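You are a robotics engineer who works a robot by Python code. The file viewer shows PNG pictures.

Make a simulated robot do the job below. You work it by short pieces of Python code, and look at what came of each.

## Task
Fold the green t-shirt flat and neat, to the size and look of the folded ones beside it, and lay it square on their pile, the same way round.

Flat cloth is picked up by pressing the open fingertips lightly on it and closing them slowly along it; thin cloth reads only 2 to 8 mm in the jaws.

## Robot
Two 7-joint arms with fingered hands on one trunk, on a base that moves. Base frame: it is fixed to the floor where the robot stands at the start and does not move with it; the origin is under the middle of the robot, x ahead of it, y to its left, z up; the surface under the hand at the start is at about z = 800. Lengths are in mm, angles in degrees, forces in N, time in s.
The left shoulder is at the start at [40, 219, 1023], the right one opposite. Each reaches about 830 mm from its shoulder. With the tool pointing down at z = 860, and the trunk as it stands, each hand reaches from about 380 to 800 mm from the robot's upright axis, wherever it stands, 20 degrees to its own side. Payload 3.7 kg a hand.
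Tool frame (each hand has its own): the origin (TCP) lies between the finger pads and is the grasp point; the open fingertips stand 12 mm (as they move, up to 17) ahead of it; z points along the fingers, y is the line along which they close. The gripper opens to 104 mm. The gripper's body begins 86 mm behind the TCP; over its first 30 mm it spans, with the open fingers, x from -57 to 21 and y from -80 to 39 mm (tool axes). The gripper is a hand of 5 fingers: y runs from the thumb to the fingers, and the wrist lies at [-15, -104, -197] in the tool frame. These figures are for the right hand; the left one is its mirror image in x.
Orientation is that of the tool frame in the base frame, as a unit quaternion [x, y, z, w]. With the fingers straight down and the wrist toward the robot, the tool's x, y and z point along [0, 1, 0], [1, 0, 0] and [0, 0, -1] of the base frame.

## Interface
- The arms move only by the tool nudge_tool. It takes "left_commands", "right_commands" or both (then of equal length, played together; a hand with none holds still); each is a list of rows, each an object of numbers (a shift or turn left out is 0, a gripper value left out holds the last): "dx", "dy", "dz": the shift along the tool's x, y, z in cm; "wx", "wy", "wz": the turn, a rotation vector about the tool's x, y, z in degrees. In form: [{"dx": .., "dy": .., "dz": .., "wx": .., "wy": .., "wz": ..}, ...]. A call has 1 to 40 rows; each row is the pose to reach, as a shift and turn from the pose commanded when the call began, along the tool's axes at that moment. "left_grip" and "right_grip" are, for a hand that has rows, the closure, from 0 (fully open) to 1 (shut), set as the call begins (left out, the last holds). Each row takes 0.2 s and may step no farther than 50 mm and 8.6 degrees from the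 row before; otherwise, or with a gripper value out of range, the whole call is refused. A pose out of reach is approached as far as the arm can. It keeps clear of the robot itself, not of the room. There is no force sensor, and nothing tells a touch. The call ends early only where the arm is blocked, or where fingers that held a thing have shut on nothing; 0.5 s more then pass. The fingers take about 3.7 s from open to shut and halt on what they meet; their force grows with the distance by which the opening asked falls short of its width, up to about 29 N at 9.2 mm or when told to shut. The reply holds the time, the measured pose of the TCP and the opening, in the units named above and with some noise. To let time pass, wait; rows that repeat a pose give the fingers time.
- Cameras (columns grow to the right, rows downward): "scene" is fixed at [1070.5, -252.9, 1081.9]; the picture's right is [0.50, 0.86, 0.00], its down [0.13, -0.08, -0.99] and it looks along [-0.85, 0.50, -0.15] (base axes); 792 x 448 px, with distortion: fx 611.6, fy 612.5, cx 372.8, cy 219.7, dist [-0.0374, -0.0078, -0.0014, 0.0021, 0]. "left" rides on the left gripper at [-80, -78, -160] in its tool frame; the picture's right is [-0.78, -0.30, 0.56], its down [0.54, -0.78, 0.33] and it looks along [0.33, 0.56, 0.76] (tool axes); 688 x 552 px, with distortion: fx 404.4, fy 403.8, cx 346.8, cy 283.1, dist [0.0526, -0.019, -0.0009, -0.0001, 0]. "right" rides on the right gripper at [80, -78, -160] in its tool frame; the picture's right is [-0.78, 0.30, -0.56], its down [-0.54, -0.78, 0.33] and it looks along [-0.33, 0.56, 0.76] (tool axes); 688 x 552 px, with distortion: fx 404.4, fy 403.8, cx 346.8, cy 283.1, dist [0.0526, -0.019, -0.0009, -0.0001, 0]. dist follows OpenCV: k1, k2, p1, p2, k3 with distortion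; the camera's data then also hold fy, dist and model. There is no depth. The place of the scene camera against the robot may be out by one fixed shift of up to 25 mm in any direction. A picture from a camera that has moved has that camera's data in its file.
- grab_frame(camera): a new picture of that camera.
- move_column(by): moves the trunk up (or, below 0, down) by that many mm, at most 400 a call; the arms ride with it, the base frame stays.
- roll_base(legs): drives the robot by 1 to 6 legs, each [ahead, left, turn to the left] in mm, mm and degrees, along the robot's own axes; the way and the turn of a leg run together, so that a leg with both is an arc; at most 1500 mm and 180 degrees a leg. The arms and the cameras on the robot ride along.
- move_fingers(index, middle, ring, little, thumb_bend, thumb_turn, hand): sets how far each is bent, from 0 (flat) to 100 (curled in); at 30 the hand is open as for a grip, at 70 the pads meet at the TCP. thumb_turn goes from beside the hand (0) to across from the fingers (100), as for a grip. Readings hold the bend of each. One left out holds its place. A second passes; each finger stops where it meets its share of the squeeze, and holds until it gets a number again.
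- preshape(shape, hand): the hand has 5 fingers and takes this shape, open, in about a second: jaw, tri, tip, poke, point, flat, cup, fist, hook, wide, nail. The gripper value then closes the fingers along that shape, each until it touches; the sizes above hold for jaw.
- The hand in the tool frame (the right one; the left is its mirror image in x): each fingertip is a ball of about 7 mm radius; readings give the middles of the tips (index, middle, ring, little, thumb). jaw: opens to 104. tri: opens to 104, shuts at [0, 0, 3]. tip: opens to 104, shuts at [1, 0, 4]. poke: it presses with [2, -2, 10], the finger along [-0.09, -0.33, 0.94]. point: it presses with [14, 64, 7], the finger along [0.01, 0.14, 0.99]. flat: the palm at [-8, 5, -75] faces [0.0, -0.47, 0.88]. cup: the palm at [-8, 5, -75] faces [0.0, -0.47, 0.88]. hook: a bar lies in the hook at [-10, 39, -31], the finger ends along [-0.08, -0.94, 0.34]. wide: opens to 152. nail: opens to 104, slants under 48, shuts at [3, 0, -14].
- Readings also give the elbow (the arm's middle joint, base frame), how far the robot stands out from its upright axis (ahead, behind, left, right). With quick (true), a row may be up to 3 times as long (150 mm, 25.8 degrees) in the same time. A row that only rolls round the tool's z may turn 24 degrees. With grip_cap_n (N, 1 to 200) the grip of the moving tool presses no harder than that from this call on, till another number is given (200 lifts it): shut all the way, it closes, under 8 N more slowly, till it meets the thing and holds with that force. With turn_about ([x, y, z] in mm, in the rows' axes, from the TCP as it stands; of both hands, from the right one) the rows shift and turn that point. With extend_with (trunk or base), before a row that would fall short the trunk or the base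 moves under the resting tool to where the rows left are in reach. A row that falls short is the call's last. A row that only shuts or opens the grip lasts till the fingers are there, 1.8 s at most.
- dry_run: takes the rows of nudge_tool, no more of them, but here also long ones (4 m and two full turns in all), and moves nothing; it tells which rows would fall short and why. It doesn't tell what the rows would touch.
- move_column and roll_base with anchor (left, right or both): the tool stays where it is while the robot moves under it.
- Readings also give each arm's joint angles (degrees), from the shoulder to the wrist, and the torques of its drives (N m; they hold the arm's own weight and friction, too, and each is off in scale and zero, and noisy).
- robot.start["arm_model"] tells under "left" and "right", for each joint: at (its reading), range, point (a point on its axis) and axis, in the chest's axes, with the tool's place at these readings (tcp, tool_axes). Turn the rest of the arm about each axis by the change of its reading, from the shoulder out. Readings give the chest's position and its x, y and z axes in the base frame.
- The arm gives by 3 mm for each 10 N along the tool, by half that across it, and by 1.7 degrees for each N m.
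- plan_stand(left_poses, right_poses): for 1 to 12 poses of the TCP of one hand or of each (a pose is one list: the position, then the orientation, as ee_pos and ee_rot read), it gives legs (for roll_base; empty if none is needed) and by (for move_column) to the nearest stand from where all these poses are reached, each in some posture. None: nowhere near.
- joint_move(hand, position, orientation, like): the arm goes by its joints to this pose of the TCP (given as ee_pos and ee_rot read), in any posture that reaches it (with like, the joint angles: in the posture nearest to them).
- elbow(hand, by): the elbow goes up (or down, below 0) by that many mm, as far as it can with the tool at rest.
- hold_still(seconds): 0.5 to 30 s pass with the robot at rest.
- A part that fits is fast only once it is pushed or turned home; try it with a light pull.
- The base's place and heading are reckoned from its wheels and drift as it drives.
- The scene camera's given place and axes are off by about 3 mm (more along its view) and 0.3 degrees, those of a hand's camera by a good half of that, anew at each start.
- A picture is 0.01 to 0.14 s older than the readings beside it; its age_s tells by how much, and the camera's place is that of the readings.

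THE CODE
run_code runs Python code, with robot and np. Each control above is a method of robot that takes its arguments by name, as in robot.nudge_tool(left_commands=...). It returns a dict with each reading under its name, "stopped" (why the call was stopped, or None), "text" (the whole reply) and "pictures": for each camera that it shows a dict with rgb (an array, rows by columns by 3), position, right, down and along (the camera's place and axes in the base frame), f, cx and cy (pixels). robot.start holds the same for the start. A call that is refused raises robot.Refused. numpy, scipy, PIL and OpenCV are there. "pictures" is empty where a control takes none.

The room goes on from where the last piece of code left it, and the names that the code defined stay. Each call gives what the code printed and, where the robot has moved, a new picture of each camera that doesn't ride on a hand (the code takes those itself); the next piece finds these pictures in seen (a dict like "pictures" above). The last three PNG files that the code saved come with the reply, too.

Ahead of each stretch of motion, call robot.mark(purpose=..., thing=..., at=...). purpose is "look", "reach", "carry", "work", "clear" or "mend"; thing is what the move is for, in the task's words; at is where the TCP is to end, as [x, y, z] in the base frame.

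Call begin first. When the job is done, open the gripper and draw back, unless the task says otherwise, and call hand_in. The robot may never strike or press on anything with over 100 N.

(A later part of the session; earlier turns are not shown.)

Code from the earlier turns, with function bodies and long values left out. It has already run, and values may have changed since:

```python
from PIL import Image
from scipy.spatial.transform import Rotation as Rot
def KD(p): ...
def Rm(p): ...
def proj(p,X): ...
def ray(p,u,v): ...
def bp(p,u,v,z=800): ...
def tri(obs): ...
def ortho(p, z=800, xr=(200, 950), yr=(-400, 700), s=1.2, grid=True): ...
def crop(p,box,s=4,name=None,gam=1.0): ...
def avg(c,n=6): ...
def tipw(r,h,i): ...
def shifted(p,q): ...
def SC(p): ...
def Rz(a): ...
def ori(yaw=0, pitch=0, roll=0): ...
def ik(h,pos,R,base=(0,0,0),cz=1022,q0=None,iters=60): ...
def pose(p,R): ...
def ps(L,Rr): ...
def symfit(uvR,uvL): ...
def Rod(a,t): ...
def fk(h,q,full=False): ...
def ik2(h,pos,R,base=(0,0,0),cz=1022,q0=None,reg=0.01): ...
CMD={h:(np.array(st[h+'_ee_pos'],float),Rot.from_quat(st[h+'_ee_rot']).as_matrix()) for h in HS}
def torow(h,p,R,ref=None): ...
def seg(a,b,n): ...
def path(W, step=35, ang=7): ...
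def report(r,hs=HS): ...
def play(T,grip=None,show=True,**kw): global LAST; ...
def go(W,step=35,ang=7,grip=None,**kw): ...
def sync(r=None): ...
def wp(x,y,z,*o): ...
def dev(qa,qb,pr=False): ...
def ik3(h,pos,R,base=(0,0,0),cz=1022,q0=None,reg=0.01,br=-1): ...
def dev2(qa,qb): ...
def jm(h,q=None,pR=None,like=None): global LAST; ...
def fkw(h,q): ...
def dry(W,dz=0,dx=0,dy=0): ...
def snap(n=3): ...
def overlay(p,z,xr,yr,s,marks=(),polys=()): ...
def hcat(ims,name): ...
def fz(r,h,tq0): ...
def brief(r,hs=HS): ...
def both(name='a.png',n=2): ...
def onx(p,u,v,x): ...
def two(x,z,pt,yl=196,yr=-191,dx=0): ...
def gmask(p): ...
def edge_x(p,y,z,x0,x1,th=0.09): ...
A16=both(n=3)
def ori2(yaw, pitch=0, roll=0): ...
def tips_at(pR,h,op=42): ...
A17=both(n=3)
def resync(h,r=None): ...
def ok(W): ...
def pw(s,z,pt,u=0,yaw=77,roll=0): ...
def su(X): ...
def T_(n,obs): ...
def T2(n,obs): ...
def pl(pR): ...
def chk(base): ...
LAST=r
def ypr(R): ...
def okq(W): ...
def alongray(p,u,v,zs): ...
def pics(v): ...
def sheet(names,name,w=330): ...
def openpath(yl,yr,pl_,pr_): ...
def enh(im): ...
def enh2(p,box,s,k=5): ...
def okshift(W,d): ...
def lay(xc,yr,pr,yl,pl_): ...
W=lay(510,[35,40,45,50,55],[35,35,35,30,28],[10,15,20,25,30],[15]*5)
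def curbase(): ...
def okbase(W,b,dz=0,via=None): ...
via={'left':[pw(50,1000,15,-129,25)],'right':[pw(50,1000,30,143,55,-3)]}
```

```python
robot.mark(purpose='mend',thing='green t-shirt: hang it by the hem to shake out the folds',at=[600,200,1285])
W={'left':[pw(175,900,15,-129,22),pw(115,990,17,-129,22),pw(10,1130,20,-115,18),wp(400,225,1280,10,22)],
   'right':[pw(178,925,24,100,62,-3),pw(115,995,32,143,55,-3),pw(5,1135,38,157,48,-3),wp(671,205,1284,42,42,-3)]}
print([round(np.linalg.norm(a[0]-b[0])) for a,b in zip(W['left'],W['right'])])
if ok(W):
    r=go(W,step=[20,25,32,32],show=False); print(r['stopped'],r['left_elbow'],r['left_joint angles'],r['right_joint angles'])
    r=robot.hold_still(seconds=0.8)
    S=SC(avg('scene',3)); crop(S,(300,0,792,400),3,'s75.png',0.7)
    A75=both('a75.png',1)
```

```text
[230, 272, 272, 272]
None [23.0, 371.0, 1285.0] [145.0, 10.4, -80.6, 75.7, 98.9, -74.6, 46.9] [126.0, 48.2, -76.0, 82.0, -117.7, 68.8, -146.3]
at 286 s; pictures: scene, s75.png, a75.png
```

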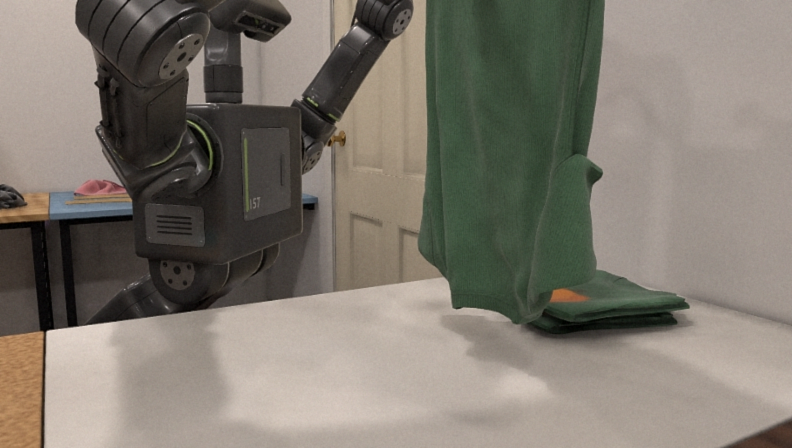

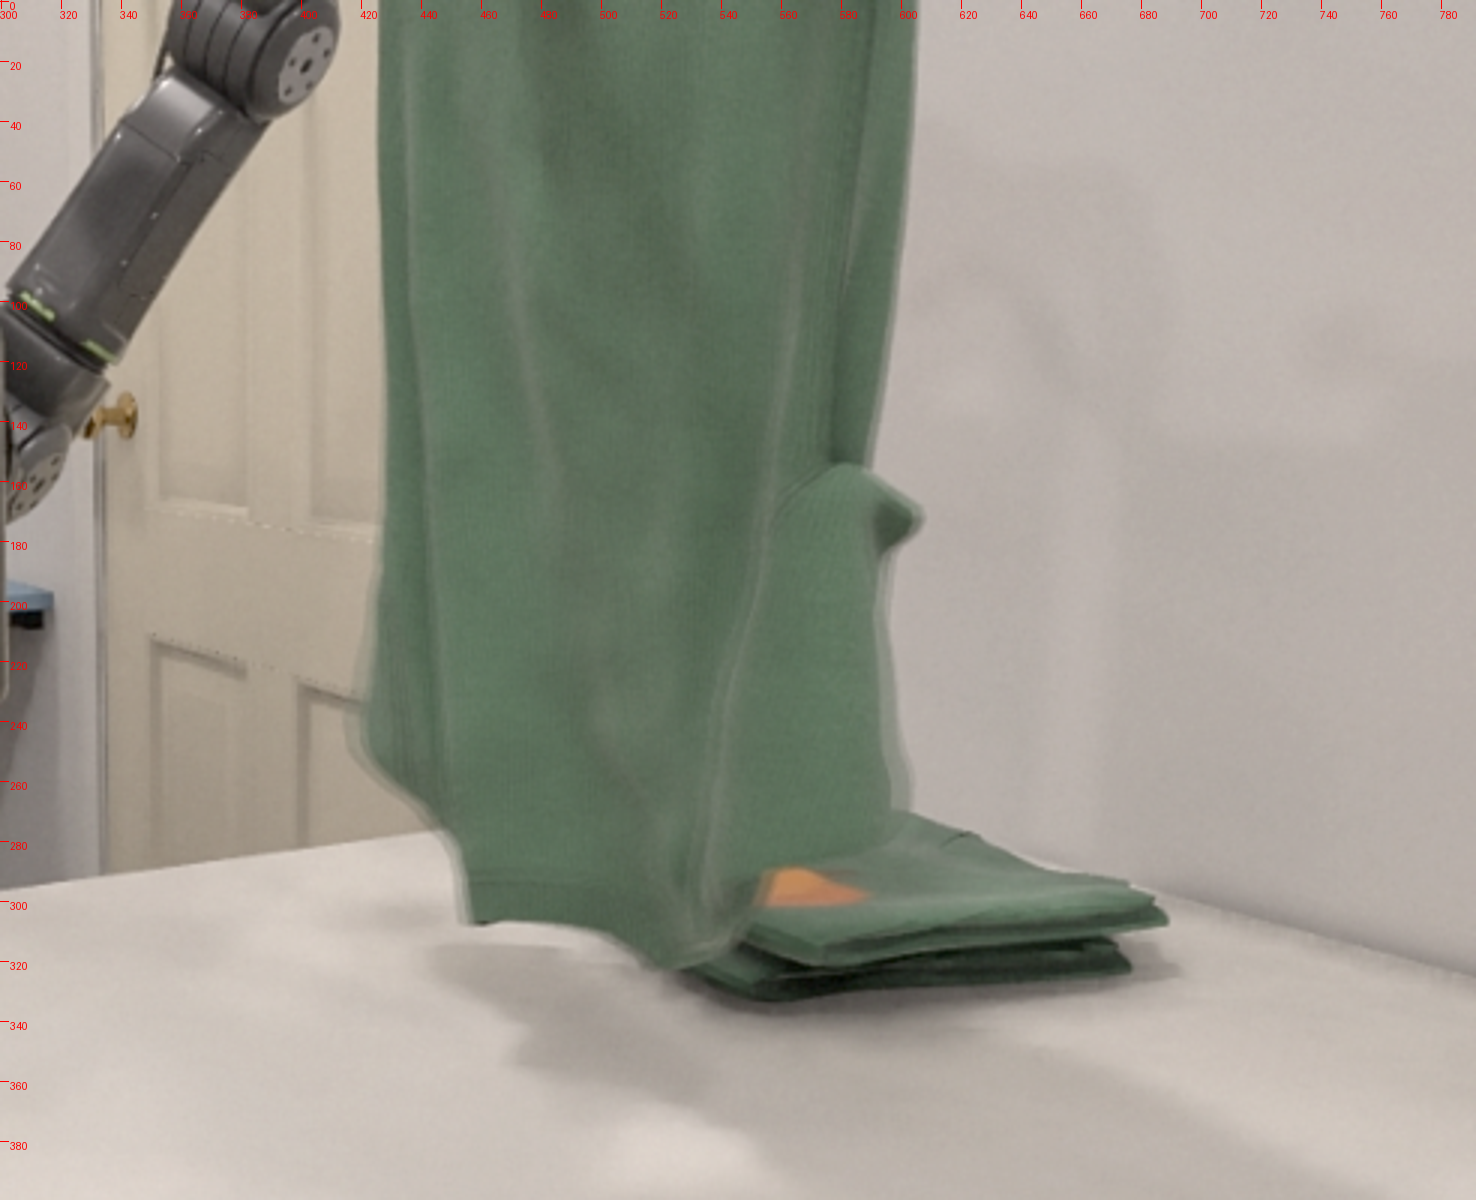

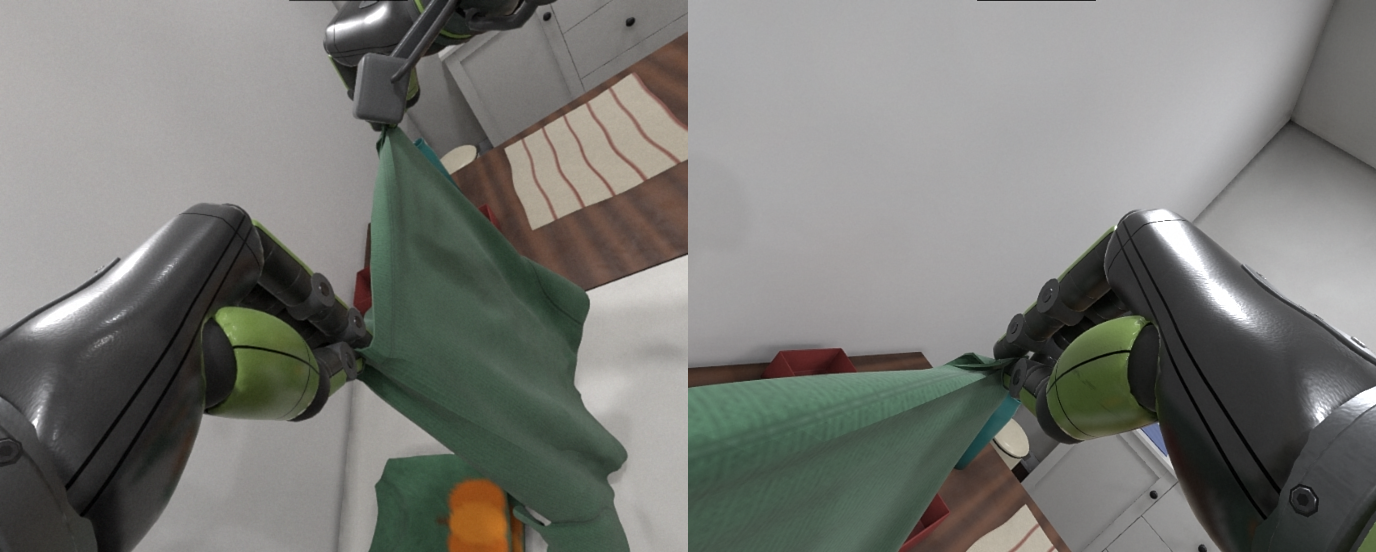

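```python
robot.mark(purpose='mend',thing='green t-shirt: take it over the free table to lay it flat',at=[391,-215,1270])
r=robot.roll_base(legs=[[-35,-19,-36]]); LAST=r
print(r['stopped'],r['robot x, y, heading'],r['left_ee_pos'],r['right_ee_pos'],r['chest position'])
for h in ['left','right']:
    CMD[h]=(np.array(LAST[h+'_ee_pos'],float)-np.array([-0.5,-0.3,0.7]),Rot.from_quat(LAST[h+'_ee_rot']).as_matrix())
print(ypr(CMD['left'][1]),ypr(CMD['right'][1]))
W=lay(520,[10,20,30,40,45],[40,38,35,30,28],[-30,-20,-10,0,0],[20,20,15,12,10]); print(ok(W))
```

```text
None [5.7, 4.9, 5.6] [415.1, -61.2, 1281.7] [624.1, -238.3, 1284.5] [7.7, 1.3, 1023.8]
[-26.3  22.1   0.1] [ 5.8 42.  -3.1]
left hand would fall short: row 5 (row 5: joint 4 at its end (1 is at the shoulder); short by 80.0 mm and 1.0 degrees; another posture of the arm reaches the last pose; with extend_with the robot looks for a place from w
False
at 289 s; pictures: scene
```

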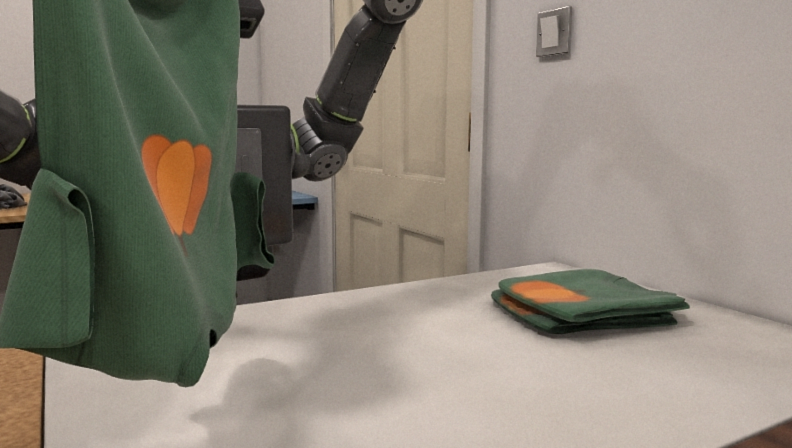

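```python
def lay2(xc,y0,yr,pr,yl,pl_,yend=245):
    ys=[y0,-100,20,140,yend]; zs=[1262,1150,1030,910,818]
    return {'left':[wp(xc-129,y,z,a,p) for y,z,p,a in zip(ys,zs,pl_,yl)],
            'right':[wp(xc+143,y,z+4,a,p,-3) for y,z,p,a in zip(ys,zs,pr,yr)]}
for xc in [525,540]:
  for y0 in [-230,-270,-310]:
    for (yl,pl_) in [([-35,-25,-20,-20,-20],[25,20,12,5,0]),([-35,-20,-10,0,5],[30,20,12,5,0])]:
        print(xc,y0,yl[-1],okshift(lay2(xc,y0,[5,20,30,38,40],[40,38,35,32,30],yl,pl_),(0,0,0)))
S=SC(avg('scene',3)); crop(S,(0,0,400,448),2.5,'s76.png',0.7)
A76=both('a76.png',1)
```

```text
525 -230 -20 OK
525 -230 5 OK
525 -270 -20 left hand would fall short: row 1 (row 1: the arm would meet the robot's body; short by 36.0 mm and 2.0 degrees; another
525 -270 5 left hand would fall short: row 1 (row 1: the arm would meet the robot's body; short by 17.0 mm and 1.0 degrees; another
525 -310 -20 left hand would fall short: row 1, 2 (row 1: the arm would meet the robot's body; short by 81.0 mm and 3.0 degrees; anot
525 -310 5 left hand would fall short: row 1, 2 (row 1: the arm would meet the robot's body; short by 67.0 mm and 3.0 degrees; anot
540 -230 -20 OK
540 -230 5 OK
540 -270 -20 left hand would fall short: row 1 (row 1: the arm would meet the robot's body; short by 41.0 mm and 2.0 degrees; another
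540 -270 5 left hand would fall short: row 1 (row 1: the arm would meet the robot's body; short by 21.0 mm and 1.0 degrees; another
540 -310 -20 left hand would fall short: row 1, 2 (row 1: the arm would meet the robot's body; short by 86.0 mm and 3.0 degrees; anot
540 -310 5 left hand would fall short: row 1, 2 (row 1: the arm would meet the robot's body; short by 72.0 mm and 3.0 degrees; anot
at 295 s; pictures: scene, s76.png, a76.png
```

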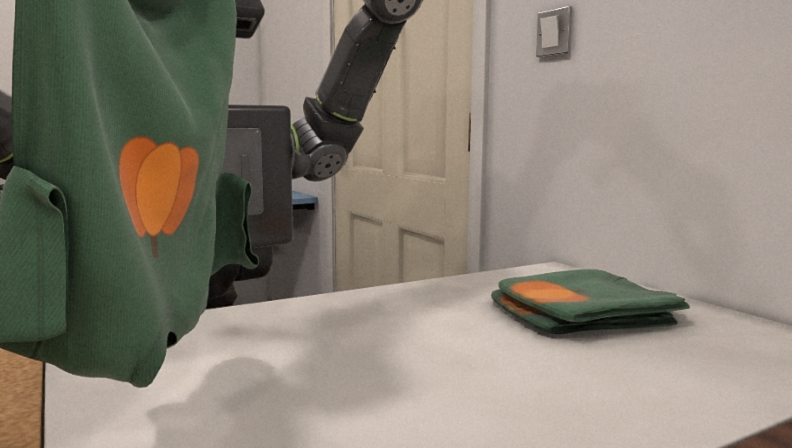

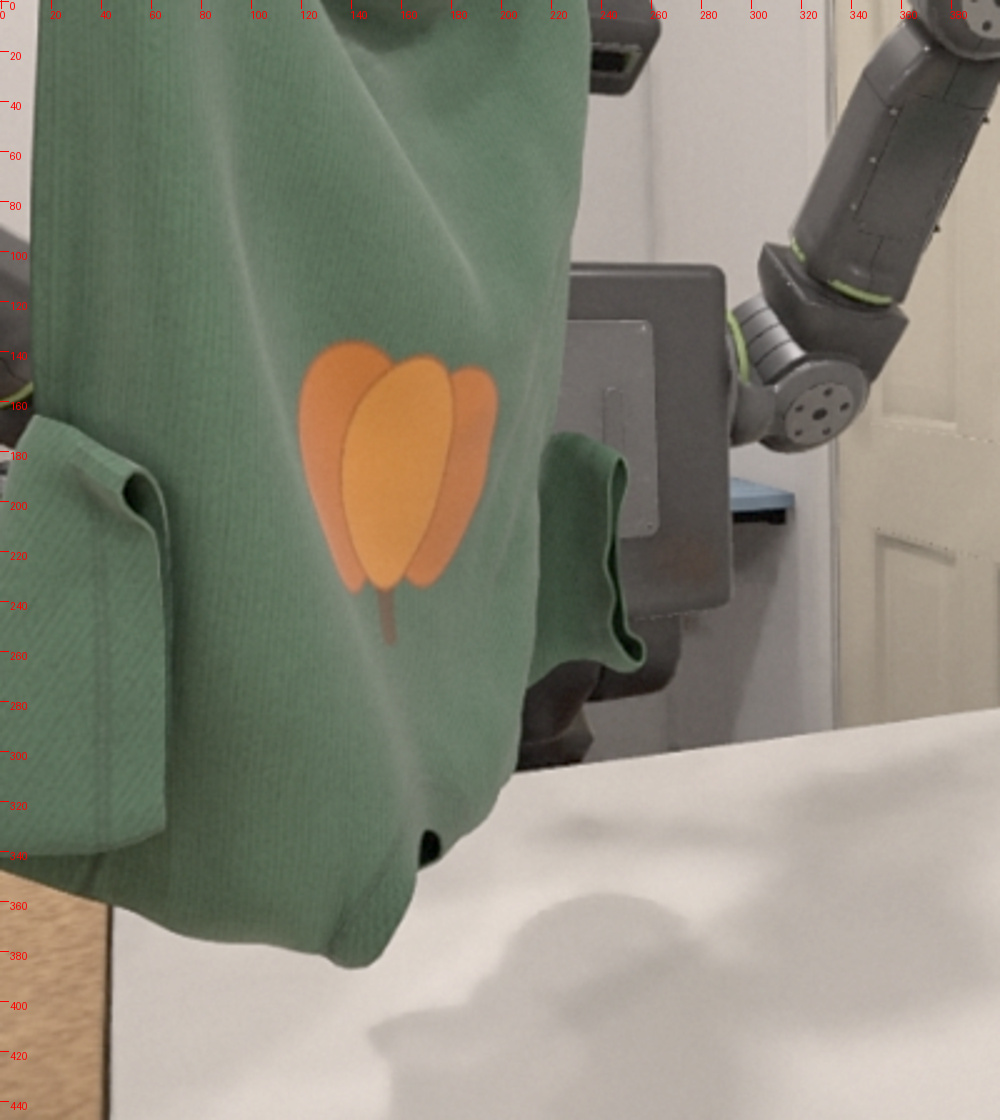

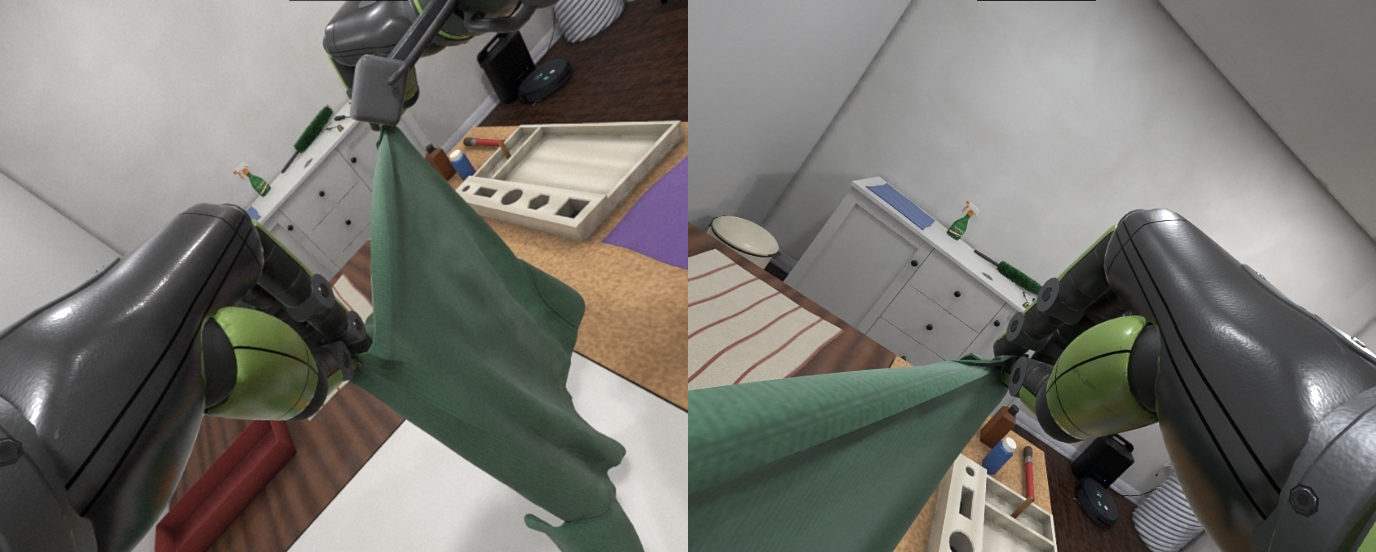

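```python
print(onx(S,140,387,540),onx(S,30,340,700))
xc=530
ys=[-238,-212,-120,10,140,215,248]; zs=[1266,1208,1158,1045,920,848,820]
yl=[-35,-30,-22,-12,-4,0,0]; pl_=[30,26,22,14,6,2,0]; yr=[5,12,20,30,38,40,40]; pr=[40,40,38,35,32,30,28]
W={'left':[wp(xc-129,y,z,a,p) for y,z,p,a in zip(ys,zs,pl_,yl)],'right':[wp(xc+143,y,z+4,a,p,-3) for y,z,p,a in zip(ys,zs,pr,yr)]}
robot.mark(purpose='mend',thing='green t-shirt: lay it flat, face down',at=[xc-129,248,820])
if ok(W):
    r=go({h:W[h][:1] for h in W},step=22,show=False); print(r['stopped'])
    robot.hold_still(seconds=0.8); Sa=SC(avg('scene',1))
    r=go({h:W[h][1:3] for h in W},step=22,show=False); print(r['stopped'])
    Sb=SC(avg('scene',2)); A77=both('a77.png',1)
    hcat([crop(Sa,(0,100,400,448),2,None,0.7),crop(Sb,(0,100,400,448),2,None,0.7)],'s77.png')
Wrest={h:W[h][3:] for h in W}
```

```text
[ 540. -181.  846.] [ 700. -259.  957.]
None
None
at 302 s; pictures: scene, a77.png, s77.png
```

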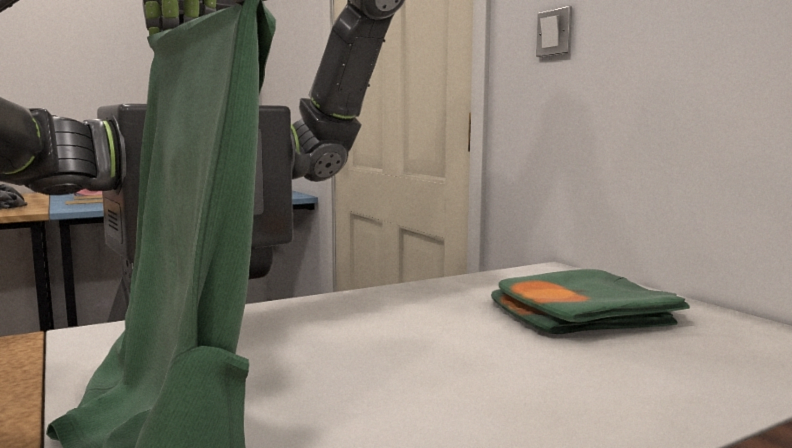

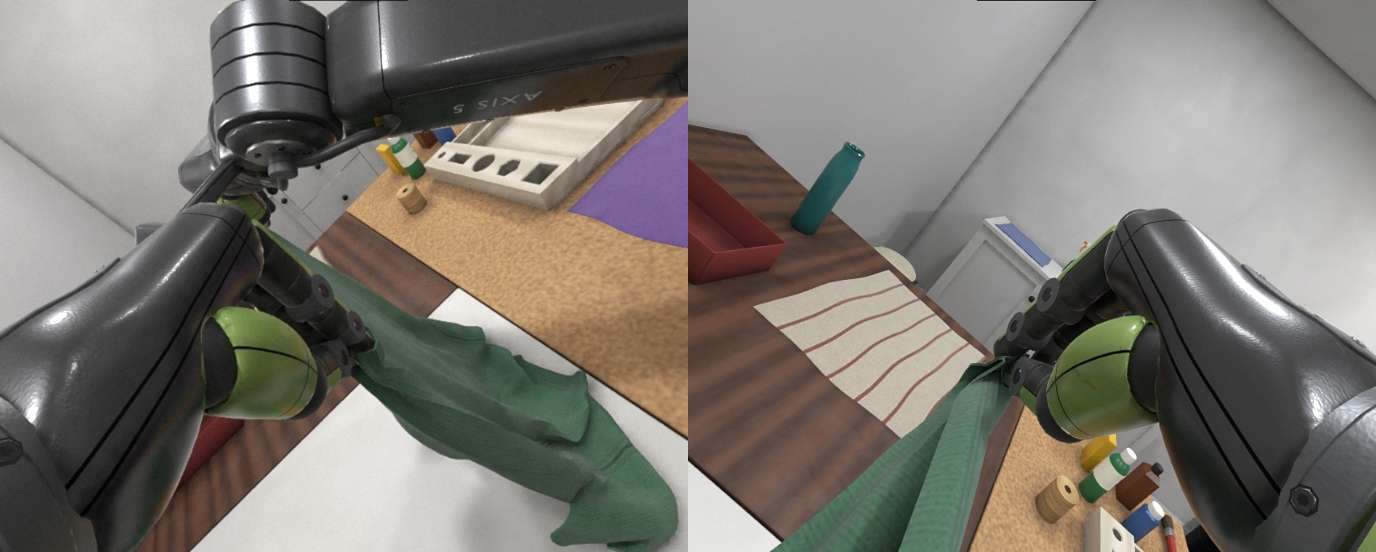

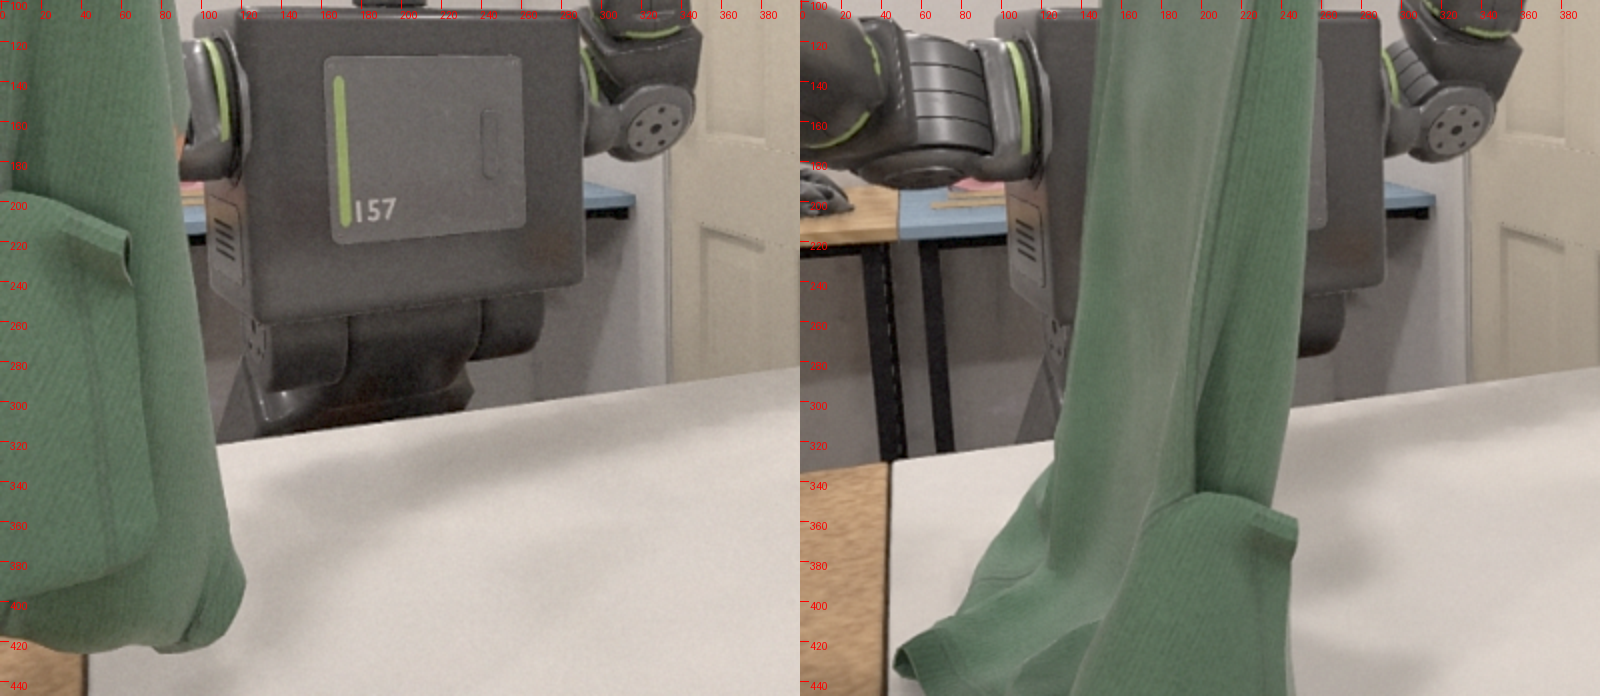

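```python
W={'left':[wp(xc-129-25,10,1052,-12,14)],'right':[wp(xc+143-25,10,1056,30,35,-3)]}
if ok(W):
    r=go(W,step=20,show=False); print(r['stopped'])
    S=SC(avg('scene',2)); A78=both('a78.png',1)
    crop(S,(0,100,500,448),3,'s78.png',0.7)
```

```text
None
at 306 s; pictures: scene, a78.png, s78.png
```

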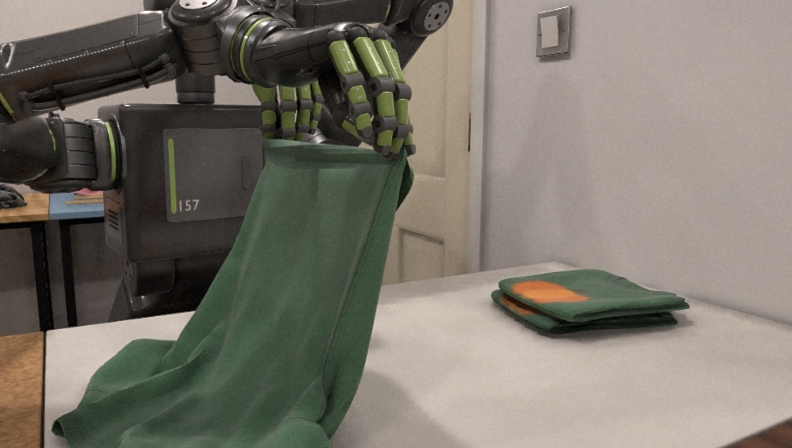

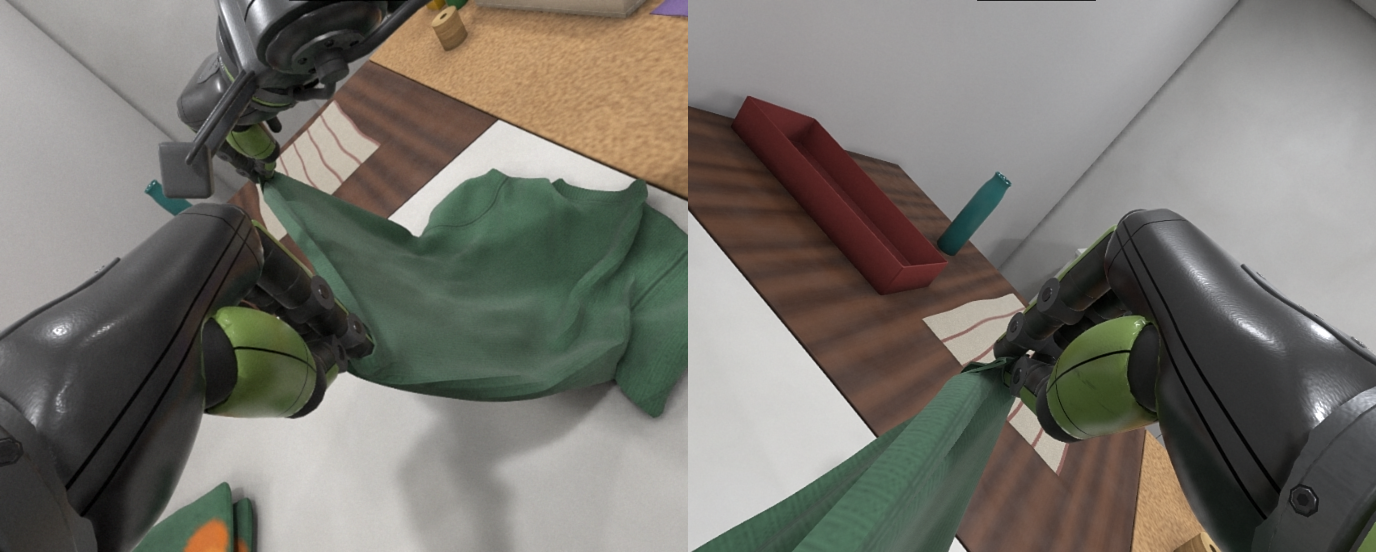

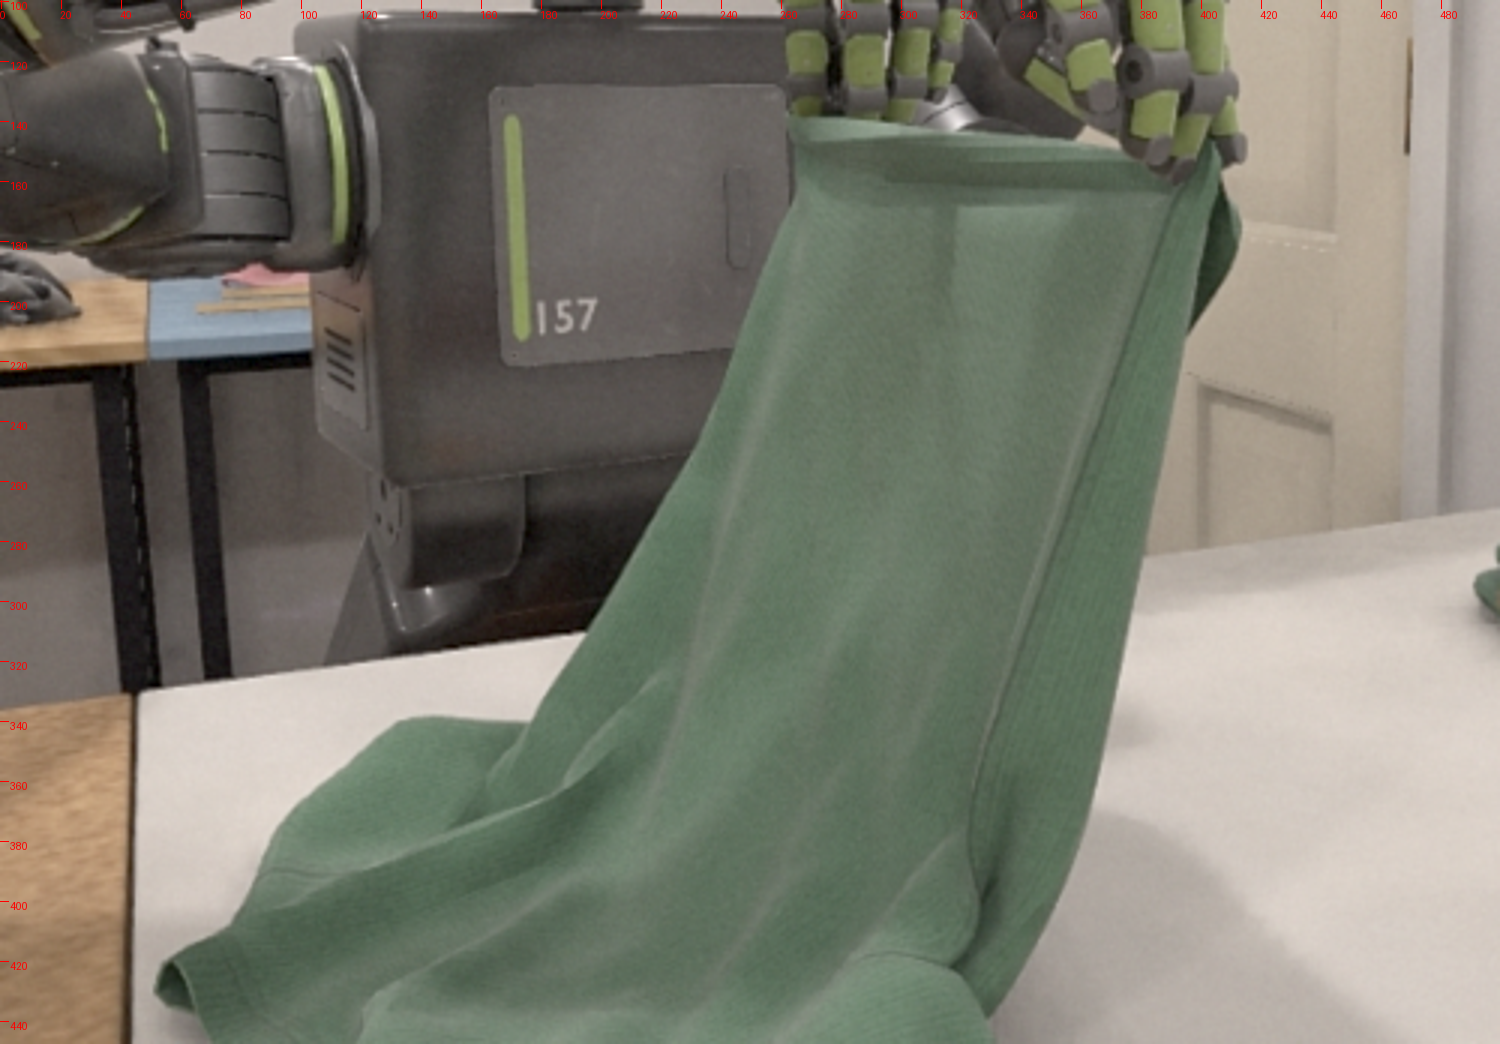

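```python
W={'left':[wp(xc-129-12,135,925,-4,6),wp(xc-129-5,212,850,0,2),wp(xc-129-5,246,820,0,0)],
   'right':[wp(xc+143-10,135,929,38,32,-3),wp(xc+143-2,212,854,40,30,-3),wp(xc+143,246,824,40,28,-3)]}
if ok(W):
    r=go(W,step=20,show=False); print(r['stopped'],r['left_ee_pos'],r['right_ee_pos'])
    S=SC(avg('scene',2)); A79=both('a79.png',2)
```

```text
None [396.5, 245.9, 819.6] [673.1, 247.5, 823.7]
at 312 s; pictures: scene, a79.png
```

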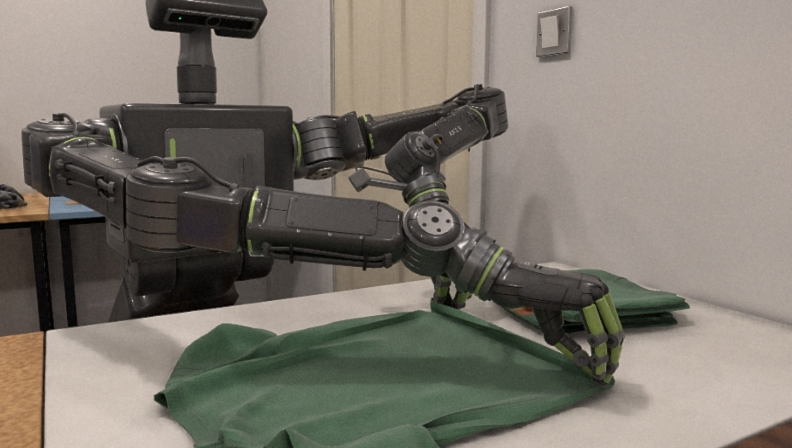

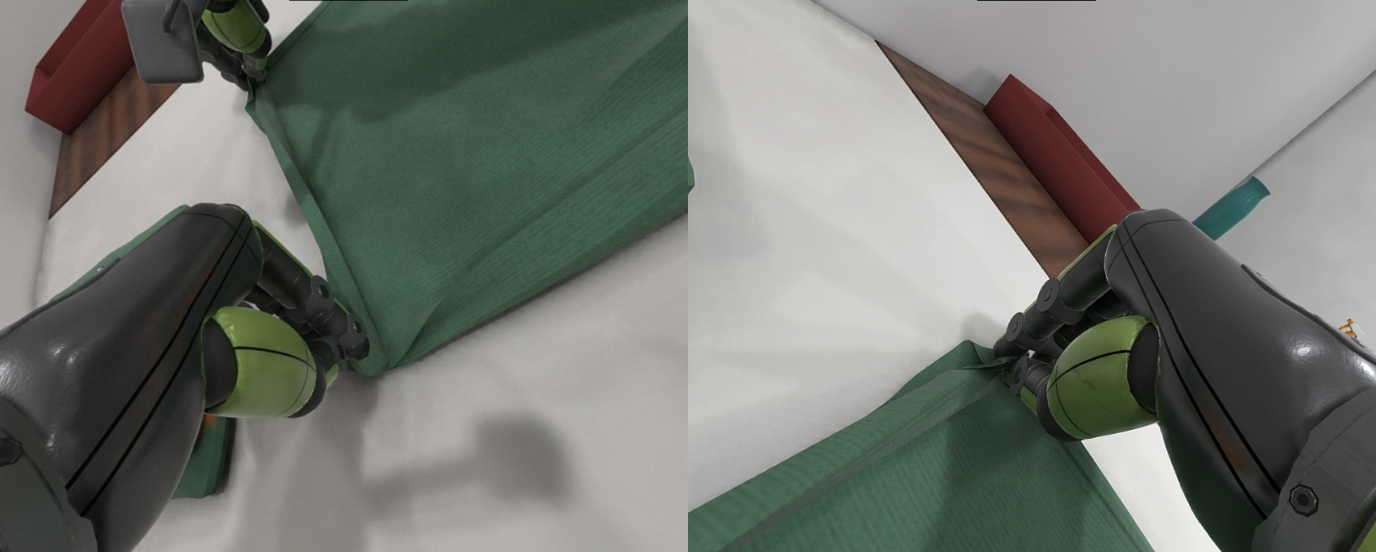

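```python
W0={'left':[wp(397,252,817,0,0)],'right':[wp(671,252,821,40,28,-3)]}
W={'left':[wp(395,255,870,0,2),wp(440,170,1040,0,0)],'right':[wp(675,255,875,38,26,-3),wp(600,-110,1060,5,5,0)]}
robot.mark(purpose='mend',thing='green t-shirt: let go of the hem and go to the far shoulder',at=[600,-110,1060])
if ok({h:W0[h]+W[h] for h in W}):
    r=go(W0,step=10,show=False)
    r=play({h:[CMD[h]]*6 for h in W},grip=0.6,show=False); print(r['left_opening'],r['right_opening'])
    r=go(W,step=[15,35],show=False); print(r['stopped'],r['left_joint angles'],r['right_joint angles'])
    A80=both('a80.png',3)
    S=SC(avg('scene',3))
    hcat([overlay(A80['left'],803,(230,830),(-300,340),1.5),overlay(A80['right'],803,(230,830),(-300,340),1.5)],'o80.png')
```

```text
43.0 45.2
None [136.5, 41.2, -104.2, 111.5, 95.2, -77.0, 64.3] [112.1, 36.0, -80.6, 85.9, -106.1, 86.5, -130.8]
at 320 s; pictures: scene, a80.png, o80.png
```

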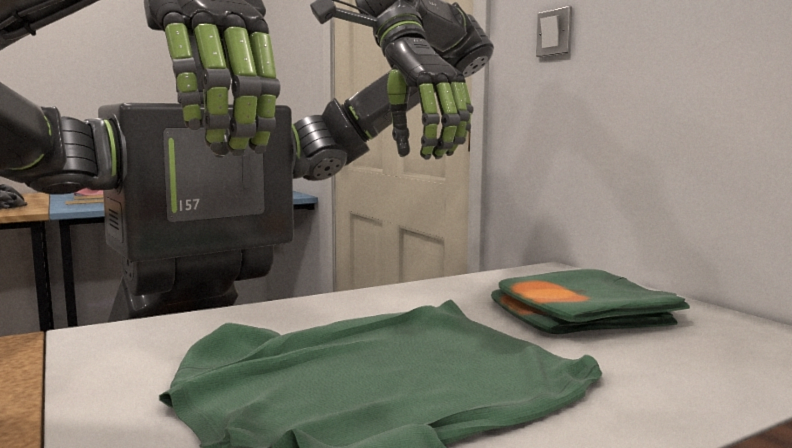

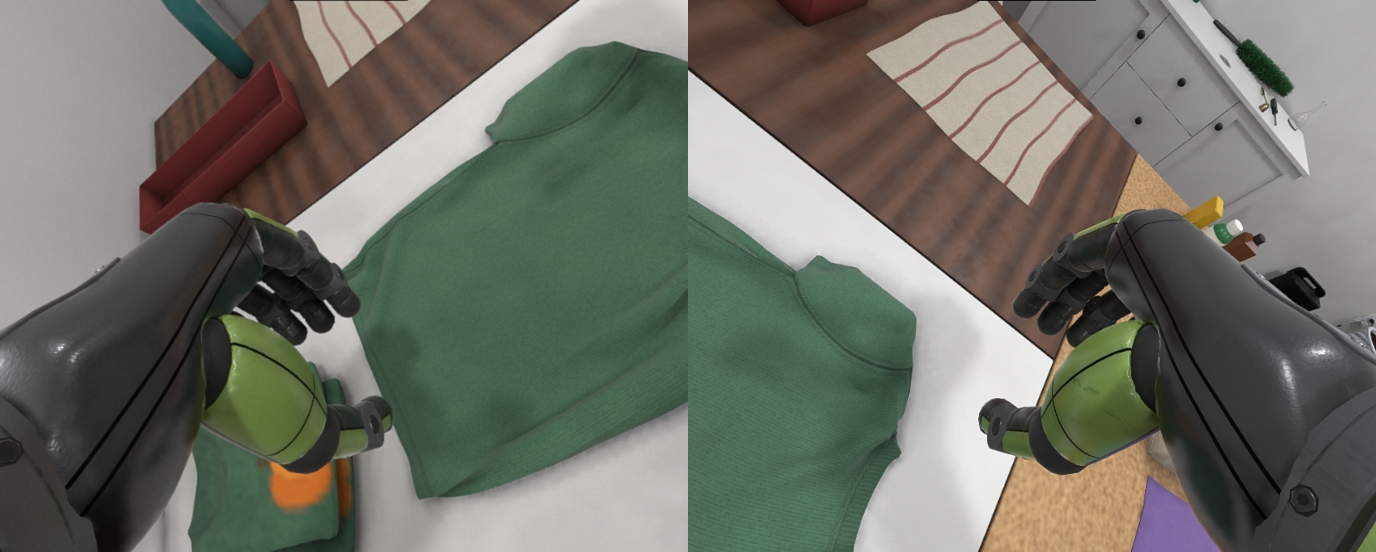

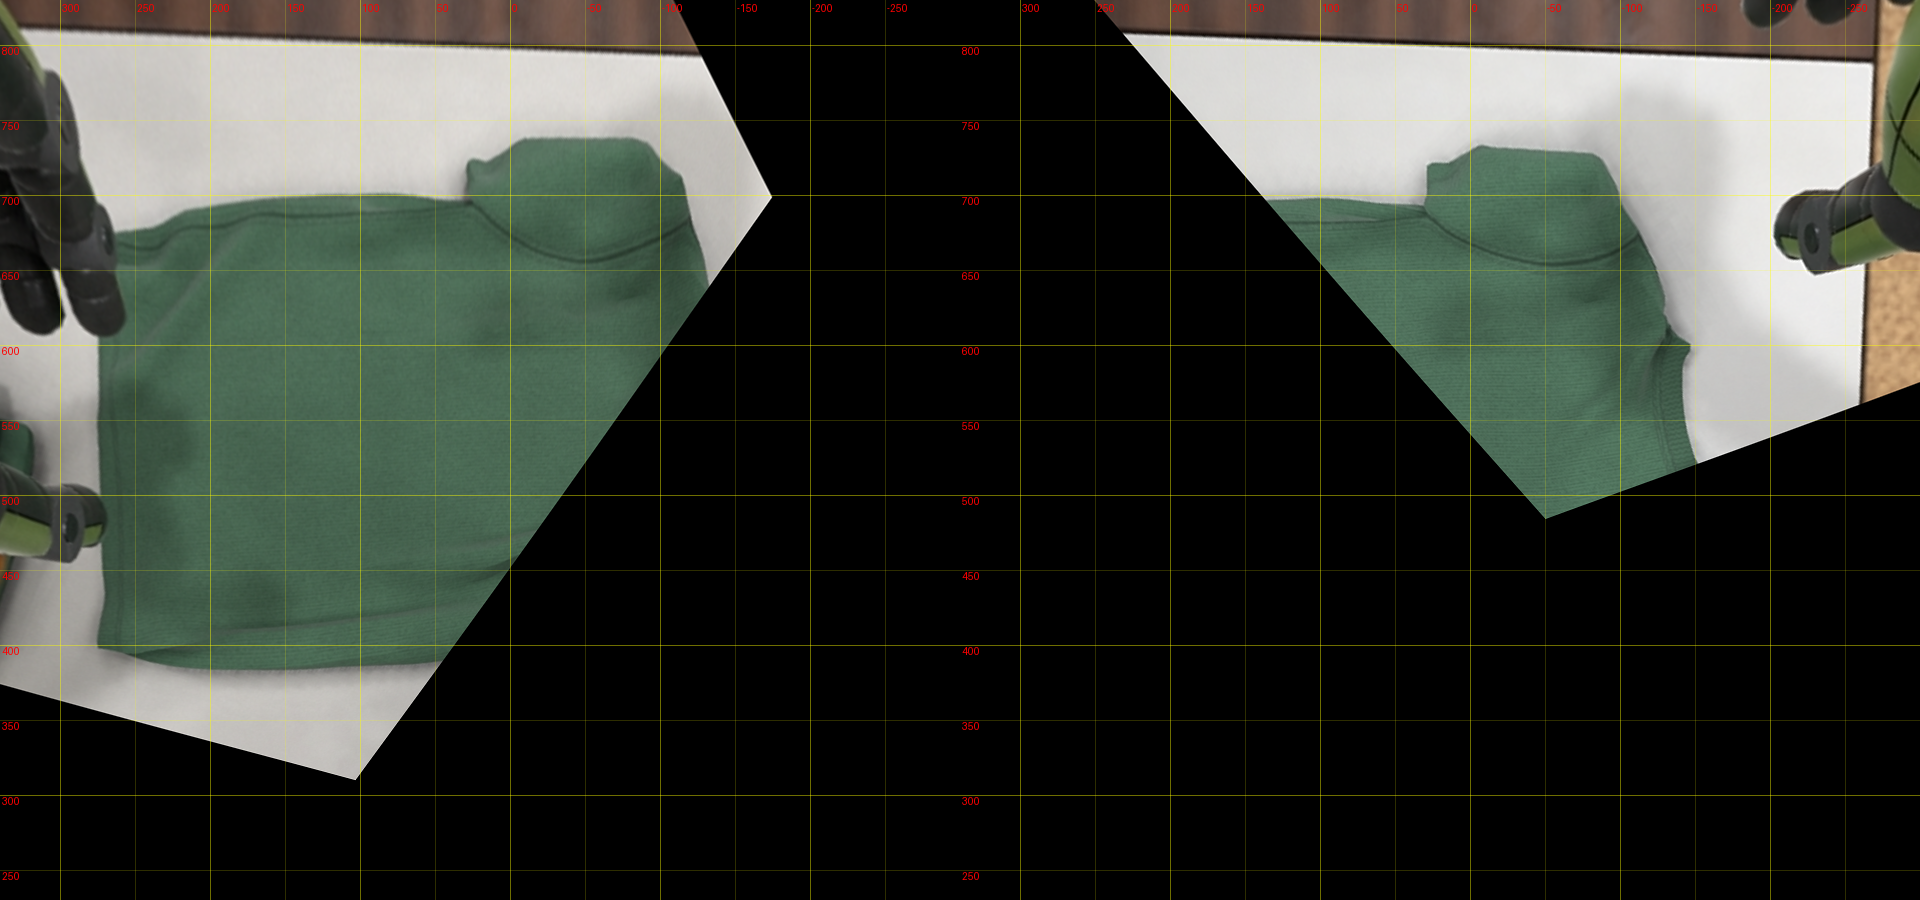

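```python
S=SC(avg('scene',8))
crop(S,(140,285,620,448),4,'s80.png',0.6)
overlay(S,805,(230,780),(-300,340),2).save('o80s.png')
overlay(A78['left'],805,(230,830),(-300,340),2).save('o78.png')
```

```text
at 320 s; pictures: s80.png, o80s.png, o78.png
```

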